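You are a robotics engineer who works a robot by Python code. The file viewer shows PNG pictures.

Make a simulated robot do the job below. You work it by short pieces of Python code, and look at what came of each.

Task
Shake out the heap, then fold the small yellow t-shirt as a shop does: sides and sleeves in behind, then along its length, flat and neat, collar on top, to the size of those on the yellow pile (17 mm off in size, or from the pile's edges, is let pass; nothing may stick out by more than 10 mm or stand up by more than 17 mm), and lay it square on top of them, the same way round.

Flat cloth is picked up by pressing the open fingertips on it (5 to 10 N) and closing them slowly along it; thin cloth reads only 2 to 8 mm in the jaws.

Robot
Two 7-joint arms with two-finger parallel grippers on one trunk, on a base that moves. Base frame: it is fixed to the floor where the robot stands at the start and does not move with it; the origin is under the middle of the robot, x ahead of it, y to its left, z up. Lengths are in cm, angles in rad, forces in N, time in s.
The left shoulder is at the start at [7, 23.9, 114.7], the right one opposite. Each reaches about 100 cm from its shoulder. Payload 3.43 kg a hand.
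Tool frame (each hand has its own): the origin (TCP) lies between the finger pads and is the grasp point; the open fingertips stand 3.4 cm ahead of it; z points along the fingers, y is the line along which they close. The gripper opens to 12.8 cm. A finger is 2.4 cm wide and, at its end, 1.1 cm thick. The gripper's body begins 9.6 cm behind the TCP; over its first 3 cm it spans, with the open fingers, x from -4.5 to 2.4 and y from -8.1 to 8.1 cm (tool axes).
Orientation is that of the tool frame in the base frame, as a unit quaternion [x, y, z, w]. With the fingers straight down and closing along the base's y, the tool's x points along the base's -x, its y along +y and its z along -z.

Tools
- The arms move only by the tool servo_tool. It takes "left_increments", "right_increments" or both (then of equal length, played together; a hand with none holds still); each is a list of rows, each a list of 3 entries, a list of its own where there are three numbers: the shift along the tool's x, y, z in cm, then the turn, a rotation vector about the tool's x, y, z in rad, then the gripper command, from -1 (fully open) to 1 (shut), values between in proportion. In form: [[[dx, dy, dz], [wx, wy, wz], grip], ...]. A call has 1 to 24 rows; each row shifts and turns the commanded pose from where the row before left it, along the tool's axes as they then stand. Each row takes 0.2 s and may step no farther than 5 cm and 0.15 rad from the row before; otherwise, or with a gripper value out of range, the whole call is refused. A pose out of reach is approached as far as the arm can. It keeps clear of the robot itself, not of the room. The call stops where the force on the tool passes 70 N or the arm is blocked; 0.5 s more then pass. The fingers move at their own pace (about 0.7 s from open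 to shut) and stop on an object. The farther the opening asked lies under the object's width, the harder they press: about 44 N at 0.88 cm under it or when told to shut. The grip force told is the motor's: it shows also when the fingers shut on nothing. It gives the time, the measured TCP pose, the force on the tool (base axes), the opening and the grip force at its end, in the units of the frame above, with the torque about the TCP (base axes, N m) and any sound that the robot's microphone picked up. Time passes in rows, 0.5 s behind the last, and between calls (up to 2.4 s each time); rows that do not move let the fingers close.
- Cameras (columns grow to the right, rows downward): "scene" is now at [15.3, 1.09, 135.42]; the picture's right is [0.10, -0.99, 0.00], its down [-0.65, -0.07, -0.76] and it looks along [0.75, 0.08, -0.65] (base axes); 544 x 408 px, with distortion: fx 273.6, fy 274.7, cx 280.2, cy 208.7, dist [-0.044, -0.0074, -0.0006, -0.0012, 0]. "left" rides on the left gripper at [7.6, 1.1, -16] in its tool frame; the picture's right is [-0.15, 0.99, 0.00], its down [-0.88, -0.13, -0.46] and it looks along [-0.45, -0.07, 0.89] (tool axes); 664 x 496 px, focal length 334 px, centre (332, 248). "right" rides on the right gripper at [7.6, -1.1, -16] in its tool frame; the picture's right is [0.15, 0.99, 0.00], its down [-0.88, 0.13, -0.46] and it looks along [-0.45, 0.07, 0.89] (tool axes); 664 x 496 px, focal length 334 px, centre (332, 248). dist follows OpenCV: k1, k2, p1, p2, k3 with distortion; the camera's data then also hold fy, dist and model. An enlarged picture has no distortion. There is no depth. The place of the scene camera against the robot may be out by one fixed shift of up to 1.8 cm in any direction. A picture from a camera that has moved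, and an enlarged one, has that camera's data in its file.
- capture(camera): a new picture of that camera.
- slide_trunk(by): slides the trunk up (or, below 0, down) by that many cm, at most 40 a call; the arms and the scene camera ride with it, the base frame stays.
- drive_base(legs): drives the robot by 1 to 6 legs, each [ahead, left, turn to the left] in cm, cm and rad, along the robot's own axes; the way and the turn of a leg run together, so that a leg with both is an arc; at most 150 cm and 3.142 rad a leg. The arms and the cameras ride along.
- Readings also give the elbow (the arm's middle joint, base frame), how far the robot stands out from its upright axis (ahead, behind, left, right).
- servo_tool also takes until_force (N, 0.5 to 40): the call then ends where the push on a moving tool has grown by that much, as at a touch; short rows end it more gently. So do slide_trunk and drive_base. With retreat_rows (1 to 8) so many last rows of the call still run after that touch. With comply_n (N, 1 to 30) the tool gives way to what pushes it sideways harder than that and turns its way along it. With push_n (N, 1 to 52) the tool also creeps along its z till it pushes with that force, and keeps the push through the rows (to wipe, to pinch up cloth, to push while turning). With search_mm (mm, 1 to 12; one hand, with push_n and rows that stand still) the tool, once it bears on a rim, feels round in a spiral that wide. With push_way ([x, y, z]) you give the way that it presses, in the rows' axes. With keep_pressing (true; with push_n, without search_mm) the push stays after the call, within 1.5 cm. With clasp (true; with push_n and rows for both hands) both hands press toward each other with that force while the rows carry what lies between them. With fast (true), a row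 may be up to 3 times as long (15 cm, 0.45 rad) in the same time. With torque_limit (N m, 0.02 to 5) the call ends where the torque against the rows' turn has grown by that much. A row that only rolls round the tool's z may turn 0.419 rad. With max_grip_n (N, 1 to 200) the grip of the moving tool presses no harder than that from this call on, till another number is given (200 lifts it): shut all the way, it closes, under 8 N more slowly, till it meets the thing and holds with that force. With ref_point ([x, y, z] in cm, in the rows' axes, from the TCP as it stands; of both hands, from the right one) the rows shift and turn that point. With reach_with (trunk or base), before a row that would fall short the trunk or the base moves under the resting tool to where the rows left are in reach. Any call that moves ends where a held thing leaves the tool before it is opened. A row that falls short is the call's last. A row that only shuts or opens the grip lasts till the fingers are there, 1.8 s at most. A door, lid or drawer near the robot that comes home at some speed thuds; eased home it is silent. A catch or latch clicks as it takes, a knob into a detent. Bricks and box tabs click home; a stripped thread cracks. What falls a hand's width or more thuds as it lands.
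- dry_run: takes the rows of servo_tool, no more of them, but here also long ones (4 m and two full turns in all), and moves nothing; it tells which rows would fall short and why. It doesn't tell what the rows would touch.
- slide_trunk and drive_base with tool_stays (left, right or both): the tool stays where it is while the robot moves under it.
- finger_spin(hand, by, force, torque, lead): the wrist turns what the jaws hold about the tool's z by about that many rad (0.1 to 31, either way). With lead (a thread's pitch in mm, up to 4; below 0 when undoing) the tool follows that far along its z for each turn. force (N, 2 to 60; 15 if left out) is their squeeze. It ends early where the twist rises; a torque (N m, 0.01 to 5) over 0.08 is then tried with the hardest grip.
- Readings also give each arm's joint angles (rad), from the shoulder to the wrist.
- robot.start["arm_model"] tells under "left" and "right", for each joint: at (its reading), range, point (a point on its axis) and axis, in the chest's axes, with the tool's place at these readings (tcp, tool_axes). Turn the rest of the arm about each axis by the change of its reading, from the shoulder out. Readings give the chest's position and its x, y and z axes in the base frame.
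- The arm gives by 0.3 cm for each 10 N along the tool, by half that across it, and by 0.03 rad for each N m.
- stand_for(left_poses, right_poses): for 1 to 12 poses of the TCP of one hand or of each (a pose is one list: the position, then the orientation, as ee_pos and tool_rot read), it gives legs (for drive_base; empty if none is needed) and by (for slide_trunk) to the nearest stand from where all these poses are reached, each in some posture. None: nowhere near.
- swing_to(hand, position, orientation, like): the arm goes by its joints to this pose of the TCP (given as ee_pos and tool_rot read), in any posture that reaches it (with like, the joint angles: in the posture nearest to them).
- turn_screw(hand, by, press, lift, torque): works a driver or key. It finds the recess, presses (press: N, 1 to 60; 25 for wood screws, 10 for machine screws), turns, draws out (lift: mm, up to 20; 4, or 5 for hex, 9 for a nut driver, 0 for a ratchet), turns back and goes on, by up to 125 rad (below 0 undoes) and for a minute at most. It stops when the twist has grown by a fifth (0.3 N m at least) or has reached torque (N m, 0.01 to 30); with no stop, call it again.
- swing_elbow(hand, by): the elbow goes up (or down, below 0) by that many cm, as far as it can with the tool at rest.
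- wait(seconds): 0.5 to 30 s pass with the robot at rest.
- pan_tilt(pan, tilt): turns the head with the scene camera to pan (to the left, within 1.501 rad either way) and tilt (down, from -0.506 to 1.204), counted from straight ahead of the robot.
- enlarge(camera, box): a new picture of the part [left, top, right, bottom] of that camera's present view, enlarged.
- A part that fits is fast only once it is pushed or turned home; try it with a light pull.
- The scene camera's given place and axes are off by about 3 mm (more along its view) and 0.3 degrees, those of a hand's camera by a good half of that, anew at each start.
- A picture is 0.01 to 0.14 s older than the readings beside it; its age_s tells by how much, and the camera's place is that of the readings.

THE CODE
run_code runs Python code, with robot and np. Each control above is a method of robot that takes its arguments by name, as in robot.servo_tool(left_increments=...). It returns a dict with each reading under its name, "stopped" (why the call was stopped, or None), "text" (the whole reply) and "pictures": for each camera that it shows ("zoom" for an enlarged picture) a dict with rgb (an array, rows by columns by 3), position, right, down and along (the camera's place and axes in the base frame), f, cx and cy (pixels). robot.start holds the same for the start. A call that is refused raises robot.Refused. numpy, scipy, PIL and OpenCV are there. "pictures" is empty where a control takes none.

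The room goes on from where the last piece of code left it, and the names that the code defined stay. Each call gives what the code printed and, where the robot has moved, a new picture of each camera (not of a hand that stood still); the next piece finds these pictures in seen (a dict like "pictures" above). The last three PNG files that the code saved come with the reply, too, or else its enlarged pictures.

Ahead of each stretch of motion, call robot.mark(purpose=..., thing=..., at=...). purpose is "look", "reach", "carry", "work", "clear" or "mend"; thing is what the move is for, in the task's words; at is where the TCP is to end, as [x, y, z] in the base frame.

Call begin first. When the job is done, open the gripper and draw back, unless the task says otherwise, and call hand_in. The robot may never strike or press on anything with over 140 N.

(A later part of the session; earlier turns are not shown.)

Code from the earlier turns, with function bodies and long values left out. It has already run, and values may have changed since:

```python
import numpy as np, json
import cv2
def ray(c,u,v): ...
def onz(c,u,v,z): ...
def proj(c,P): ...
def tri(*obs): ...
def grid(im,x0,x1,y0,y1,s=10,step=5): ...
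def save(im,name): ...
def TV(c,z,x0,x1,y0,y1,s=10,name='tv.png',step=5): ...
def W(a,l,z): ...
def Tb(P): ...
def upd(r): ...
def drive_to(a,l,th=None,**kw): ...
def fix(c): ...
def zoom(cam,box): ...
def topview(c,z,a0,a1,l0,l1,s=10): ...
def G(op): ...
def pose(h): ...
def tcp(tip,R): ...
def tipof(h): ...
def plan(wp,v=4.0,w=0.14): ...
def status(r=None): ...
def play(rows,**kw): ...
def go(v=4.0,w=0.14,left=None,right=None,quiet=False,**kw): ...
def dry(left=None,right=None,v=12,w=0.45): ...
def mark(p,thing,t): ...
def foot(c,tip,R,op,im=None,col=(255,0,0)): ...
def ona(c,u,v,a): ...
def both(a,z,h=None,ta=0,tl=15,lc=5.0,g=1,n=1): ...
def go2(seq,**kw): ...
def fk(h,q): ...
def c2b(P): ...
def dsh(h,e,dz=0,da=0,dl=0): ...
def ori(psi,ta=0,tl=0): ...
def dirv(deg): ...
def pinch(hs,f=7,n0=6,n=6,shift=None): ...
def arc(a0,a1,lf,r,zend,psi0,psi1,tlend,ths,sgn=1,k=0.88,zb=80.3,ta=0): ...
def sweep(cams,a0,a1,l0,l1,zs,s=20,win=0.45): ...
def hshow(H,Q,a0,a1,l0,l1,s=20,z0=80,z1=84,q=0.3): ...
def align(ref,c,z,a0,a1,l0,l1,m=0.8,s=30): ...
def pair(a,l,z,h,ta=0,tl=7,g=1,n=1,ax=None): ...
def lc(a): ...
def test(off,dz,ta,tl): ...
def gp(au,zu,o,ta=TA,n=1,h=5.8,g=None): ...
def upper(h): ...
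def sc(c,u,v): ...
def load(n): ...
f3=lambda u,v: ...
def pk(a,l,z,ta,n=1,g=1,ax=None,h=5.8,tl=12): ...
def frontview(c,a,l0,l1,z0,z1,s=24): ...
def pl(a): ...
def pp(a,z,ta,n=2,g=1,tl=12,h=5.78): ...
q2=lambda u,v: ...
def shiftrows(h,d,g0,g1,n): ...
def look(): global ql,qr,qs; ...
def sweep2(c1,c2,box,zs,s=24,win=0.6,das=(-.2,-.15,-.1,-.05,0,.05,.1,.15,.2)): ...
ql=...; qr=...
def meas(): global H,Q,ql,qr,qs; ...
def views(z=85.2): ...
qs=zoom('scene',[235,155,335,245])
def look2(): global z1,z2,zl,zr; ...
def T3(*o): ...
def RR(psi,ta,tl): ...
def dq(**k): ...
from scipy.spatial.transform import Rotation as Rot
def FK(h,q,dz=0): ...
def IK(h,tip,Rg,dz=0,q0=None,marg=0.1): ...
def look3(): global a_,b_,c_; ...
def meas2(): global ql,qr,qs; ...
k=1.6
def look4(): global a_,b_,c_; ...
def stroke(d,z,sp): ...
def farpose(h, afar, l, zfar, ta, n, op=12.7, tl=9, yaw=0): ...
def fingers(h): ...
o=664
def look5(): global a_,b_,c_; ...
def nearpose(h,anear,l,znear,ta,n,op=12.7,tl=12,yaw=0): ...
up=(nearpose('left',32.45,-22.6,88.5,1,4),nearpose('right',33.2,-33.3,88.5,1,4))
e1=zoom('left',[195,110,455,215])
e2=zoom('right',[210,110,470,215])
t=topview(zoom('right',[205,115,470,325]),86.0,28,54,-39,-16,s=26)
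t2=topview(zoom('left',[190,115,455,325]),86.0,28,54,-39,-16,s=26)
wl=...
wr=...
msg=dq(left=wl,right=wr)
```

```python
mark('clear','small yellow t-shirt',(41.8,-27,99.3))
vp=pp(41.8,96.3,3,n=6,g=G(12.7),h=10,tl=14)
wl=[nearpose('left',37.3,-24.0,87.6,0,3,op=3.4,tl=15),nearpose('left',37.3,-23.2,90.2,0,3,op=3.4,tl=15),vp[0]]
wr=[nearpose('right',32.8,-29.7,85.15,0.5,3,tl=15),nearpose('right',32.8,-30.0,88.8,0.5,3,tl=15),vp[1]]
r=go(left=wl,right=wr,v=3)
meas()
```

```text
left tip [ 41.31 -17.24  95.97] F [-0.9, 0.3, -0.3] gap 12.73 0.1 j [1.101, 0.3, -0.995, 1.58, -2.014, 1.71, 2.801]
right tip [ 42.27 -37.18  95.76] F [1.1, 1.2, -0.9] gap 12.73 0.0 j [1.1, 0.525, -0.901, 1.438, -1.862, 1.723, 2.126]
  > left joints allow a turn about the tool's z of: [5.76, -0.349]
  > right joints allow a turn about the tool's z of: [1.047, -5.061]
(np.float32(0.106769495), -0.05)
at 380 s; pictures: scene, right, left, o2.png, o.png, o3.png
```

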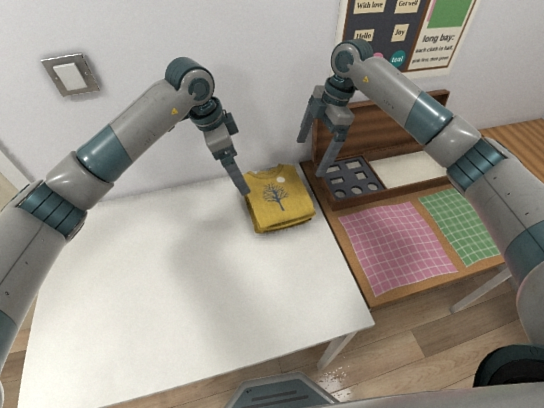

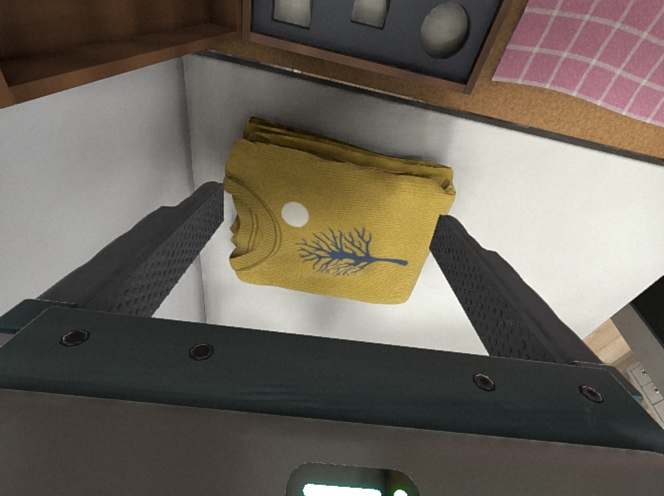

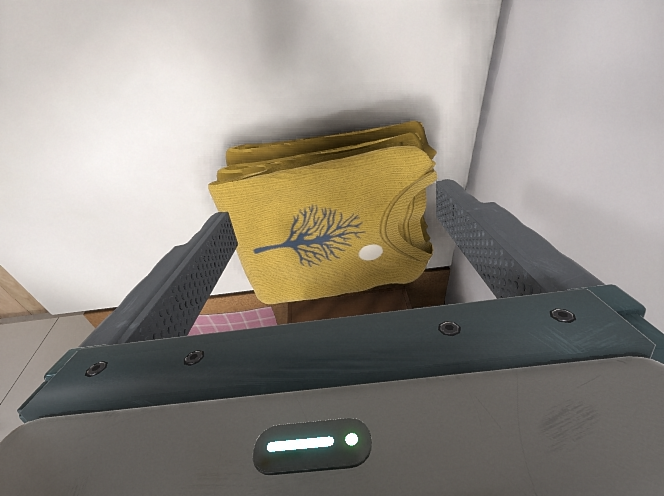

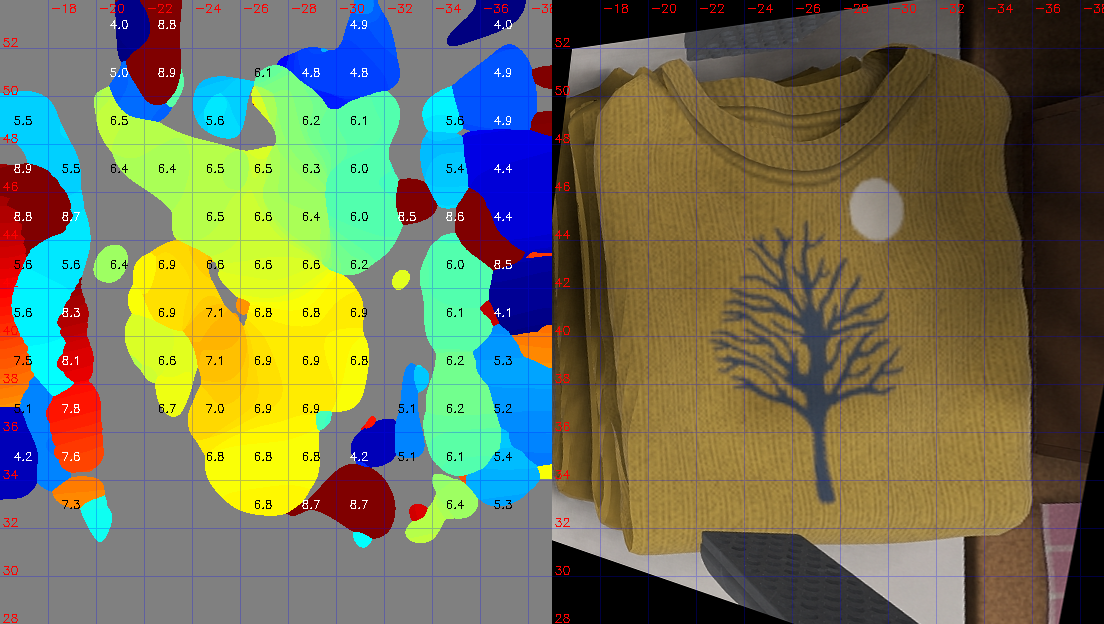

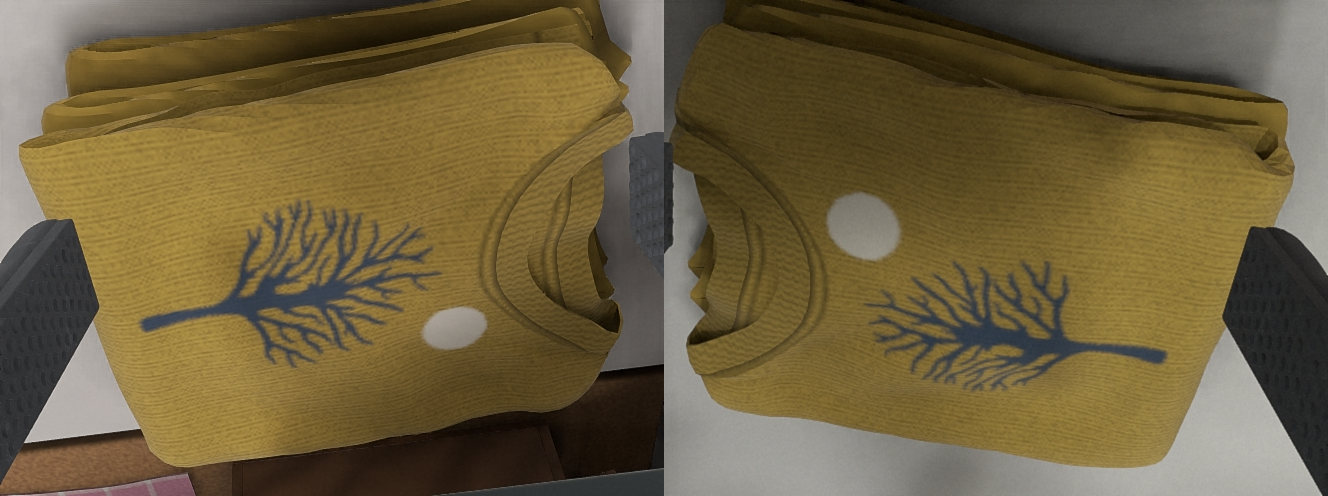

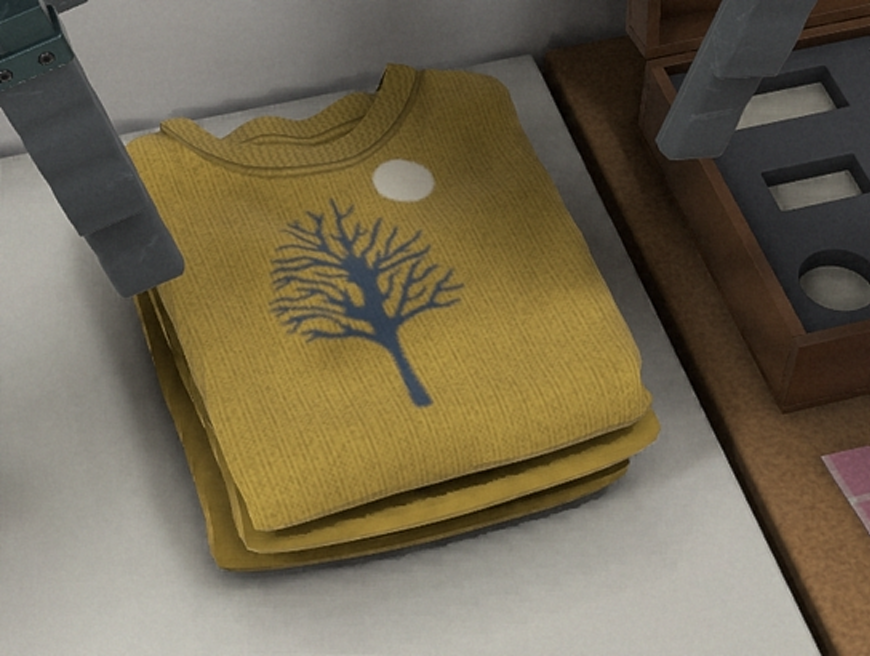

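```python
print('L corner',T3((ql,19,150),(qs,257/k,528/k)))
print('R corner',T3((qr,1294-o,168),(qs,650/k,402/k)))
print('L tip',T3((ql,633,128),(qs,182/k,116/k),(qr,688-o,347)))
print('R tip',T3((ql,621,330),(qs,388/k,64/k),(qr,674-o,152)))
mark('clear','small yellow t-shirt',(22,-27,108))
wl=[((22,-4,106),RR(-90,3,-12),G(12.7),7)]; wr=[((23,-47,106),RR(90,3,12),G(12.7),7)]
msg=dq(left=wl,right=wr); print(msg)
if msg.startswith('every'):
    r=go(left=wl,right=wr)
c_=zoom('scene',[225,150,345,255]); save(cv2.resize(c_['rgb'],None,fx=1.6,fy=1.6,interpolation=cv2.INTER_CUBIC),'c.png')
```

```text
L corner (array([ 30.52, -19.99,  85.16]), [0.01, 0.01])
R corner (array([ 31.56, -35.71,  86.15]), [0.11, 0.11])
L tip (array([ 51.73, -21.51,  86.12]), [0.14, 0.11, 0.1])
R tip (array([ 52.3 , -30.98,  86.18]), [0.12, 0.14, 0.03])
left hand would fall short: row 6, 7 (row 6: joint 3, 7 at its end (1 is at the shoulder); short by 3.7 cm and 0.017 rad; another posture of the arm r
at 380 s; pictures: scene, c.png
```

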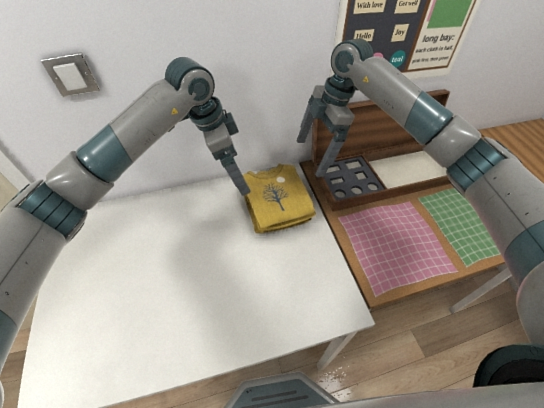

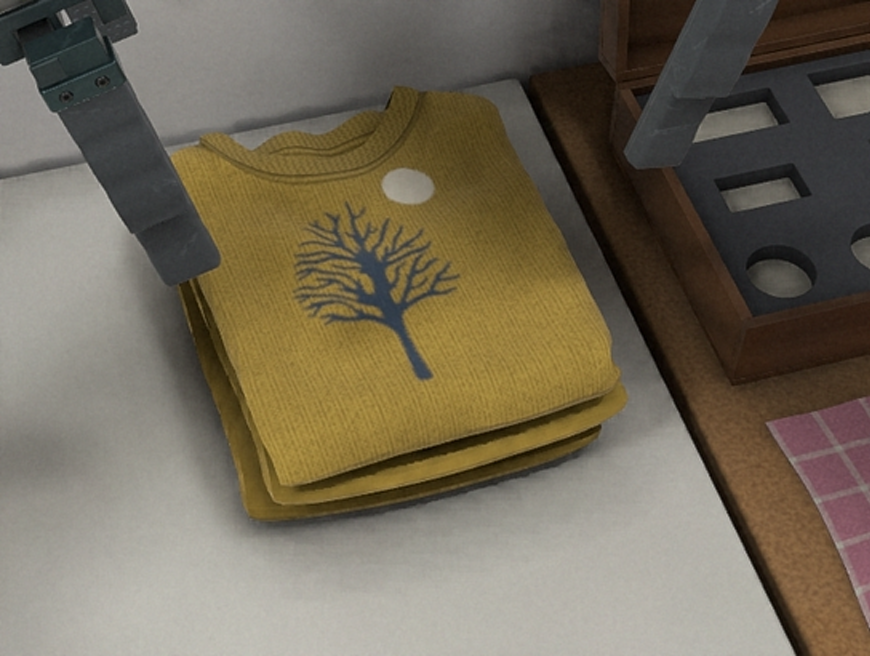

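```python
for (al,ll,zl_,yw) in [(30,0,105,0),(28,2,105,15),(28,2,105,-15),(33,-3,106,0)]:
    wl=[((al,ll,zl_),Rot.from_euler('z',yw,degrees=True)*RR(-90,0,-12),G(12.7),7)]; wr=[((27,-46,106),RR(90,0,12),G(12.7),7)]
    msg=dq(left=wl,right=wr); print(al,ll,yw,msg)
    if msg.startswith('every'):
        mark('clear','small yellow t-shirt',(al,ll,zl_+3.3))
        r=go(left=wl,right=wr); break
c_=zoom('scene',[225,150,345,255]); save(cv2.resize(c_['rgb'],None,fx=1.6,fy=1.6,interpolation=cv2.INTER_CUBIC),'c.png')
```

```text
30 0 0 every row is in reach
left tip [ 29.92  -0.02 104.93] F [-0.8, 0.5, 0.0] gap 12.73 0.0 j [1.213, 0.763, -1.004, 2.107, -1.62, 1.756, 3.004]
right tip [ 26.93 -45.88 106.05] F [0.9, 0.9, -0.6] gap 12.73 0.1 j [1.225, 0.934, -0.972, 1.92, -1.513, 1.787, 2.347]
  > left joints allow a turn about the tool's z of: [5.934, 0.0]
  > right joints allow a turn about the tool's z of: [0.524, -5.236]
at 383 s; pictures: scene, right, left, c.png
```

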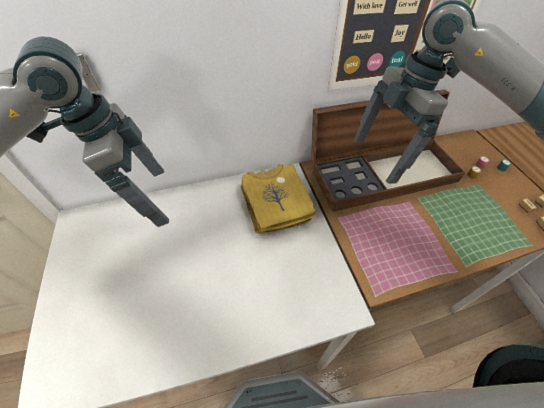

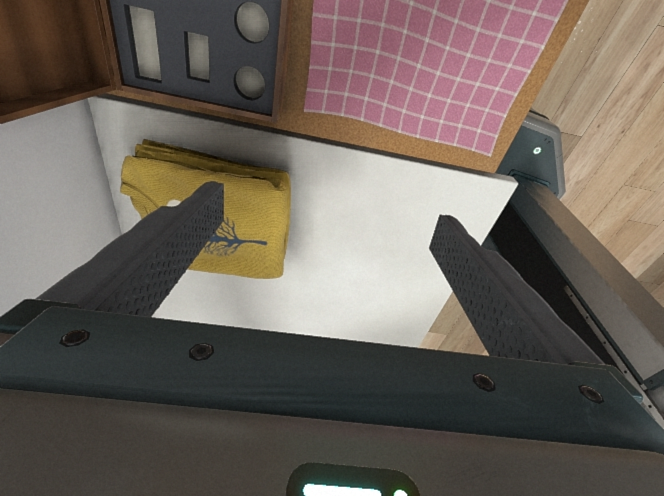

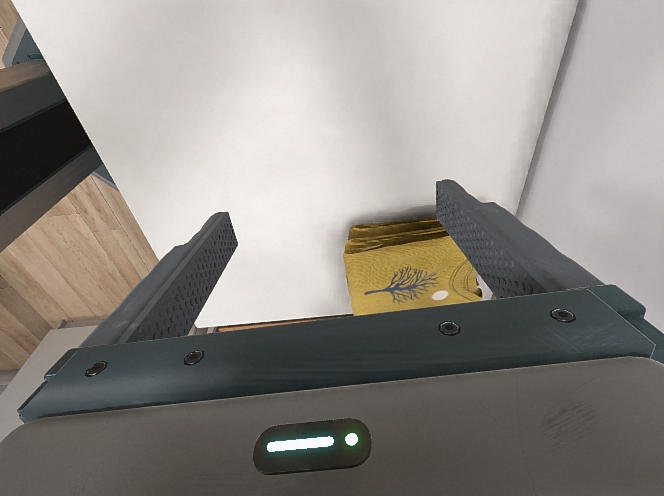

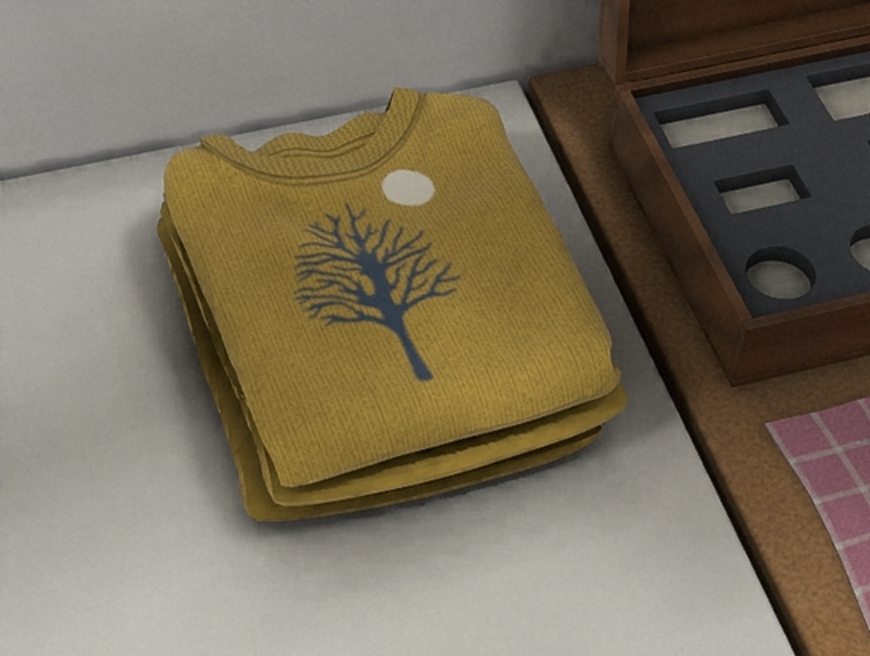

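```python
s0=robot.start['pictures']['scene']
now=robot.capture(camera='scene')['pictures']['scene']
Pf=onz(now,332,381,0); print(Pf, proj(s0,Pf))
f_=zoom('scene',[295,350,375,408])
save(np.hstack([s0['rgb'],now['rgb']]),'cmp.png'); save(f_['rgb'],'f.png')
```

```text
[ 62.33 -57.08   0.  ] [[418.71 376.85]]
at 383 s; pictures: cmp.png, f.png
```

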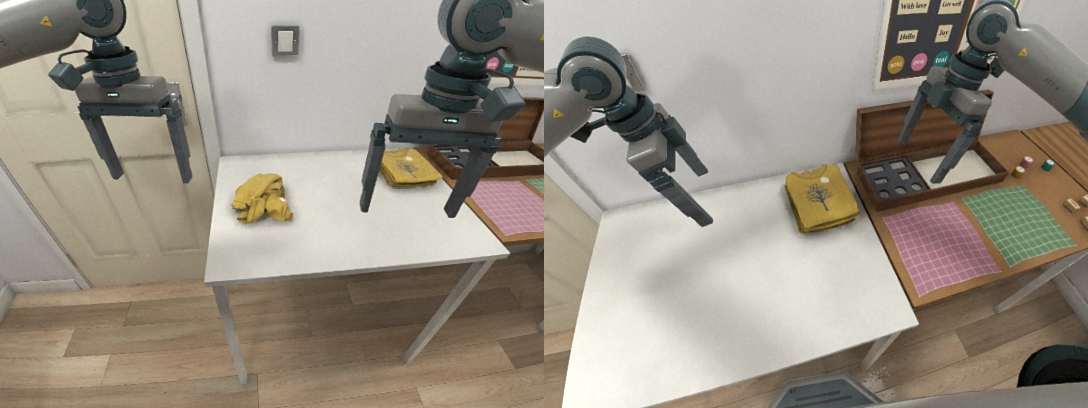

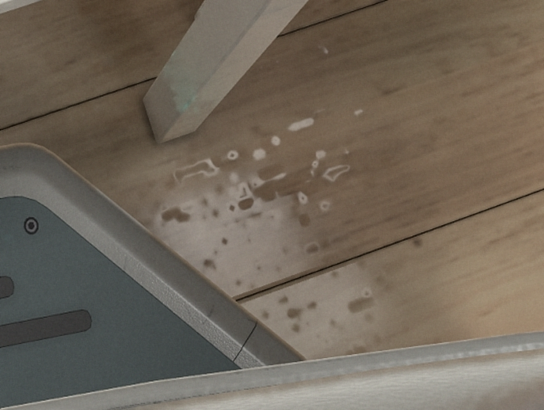

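Request:
hand_in()

```text
Handed in.
```

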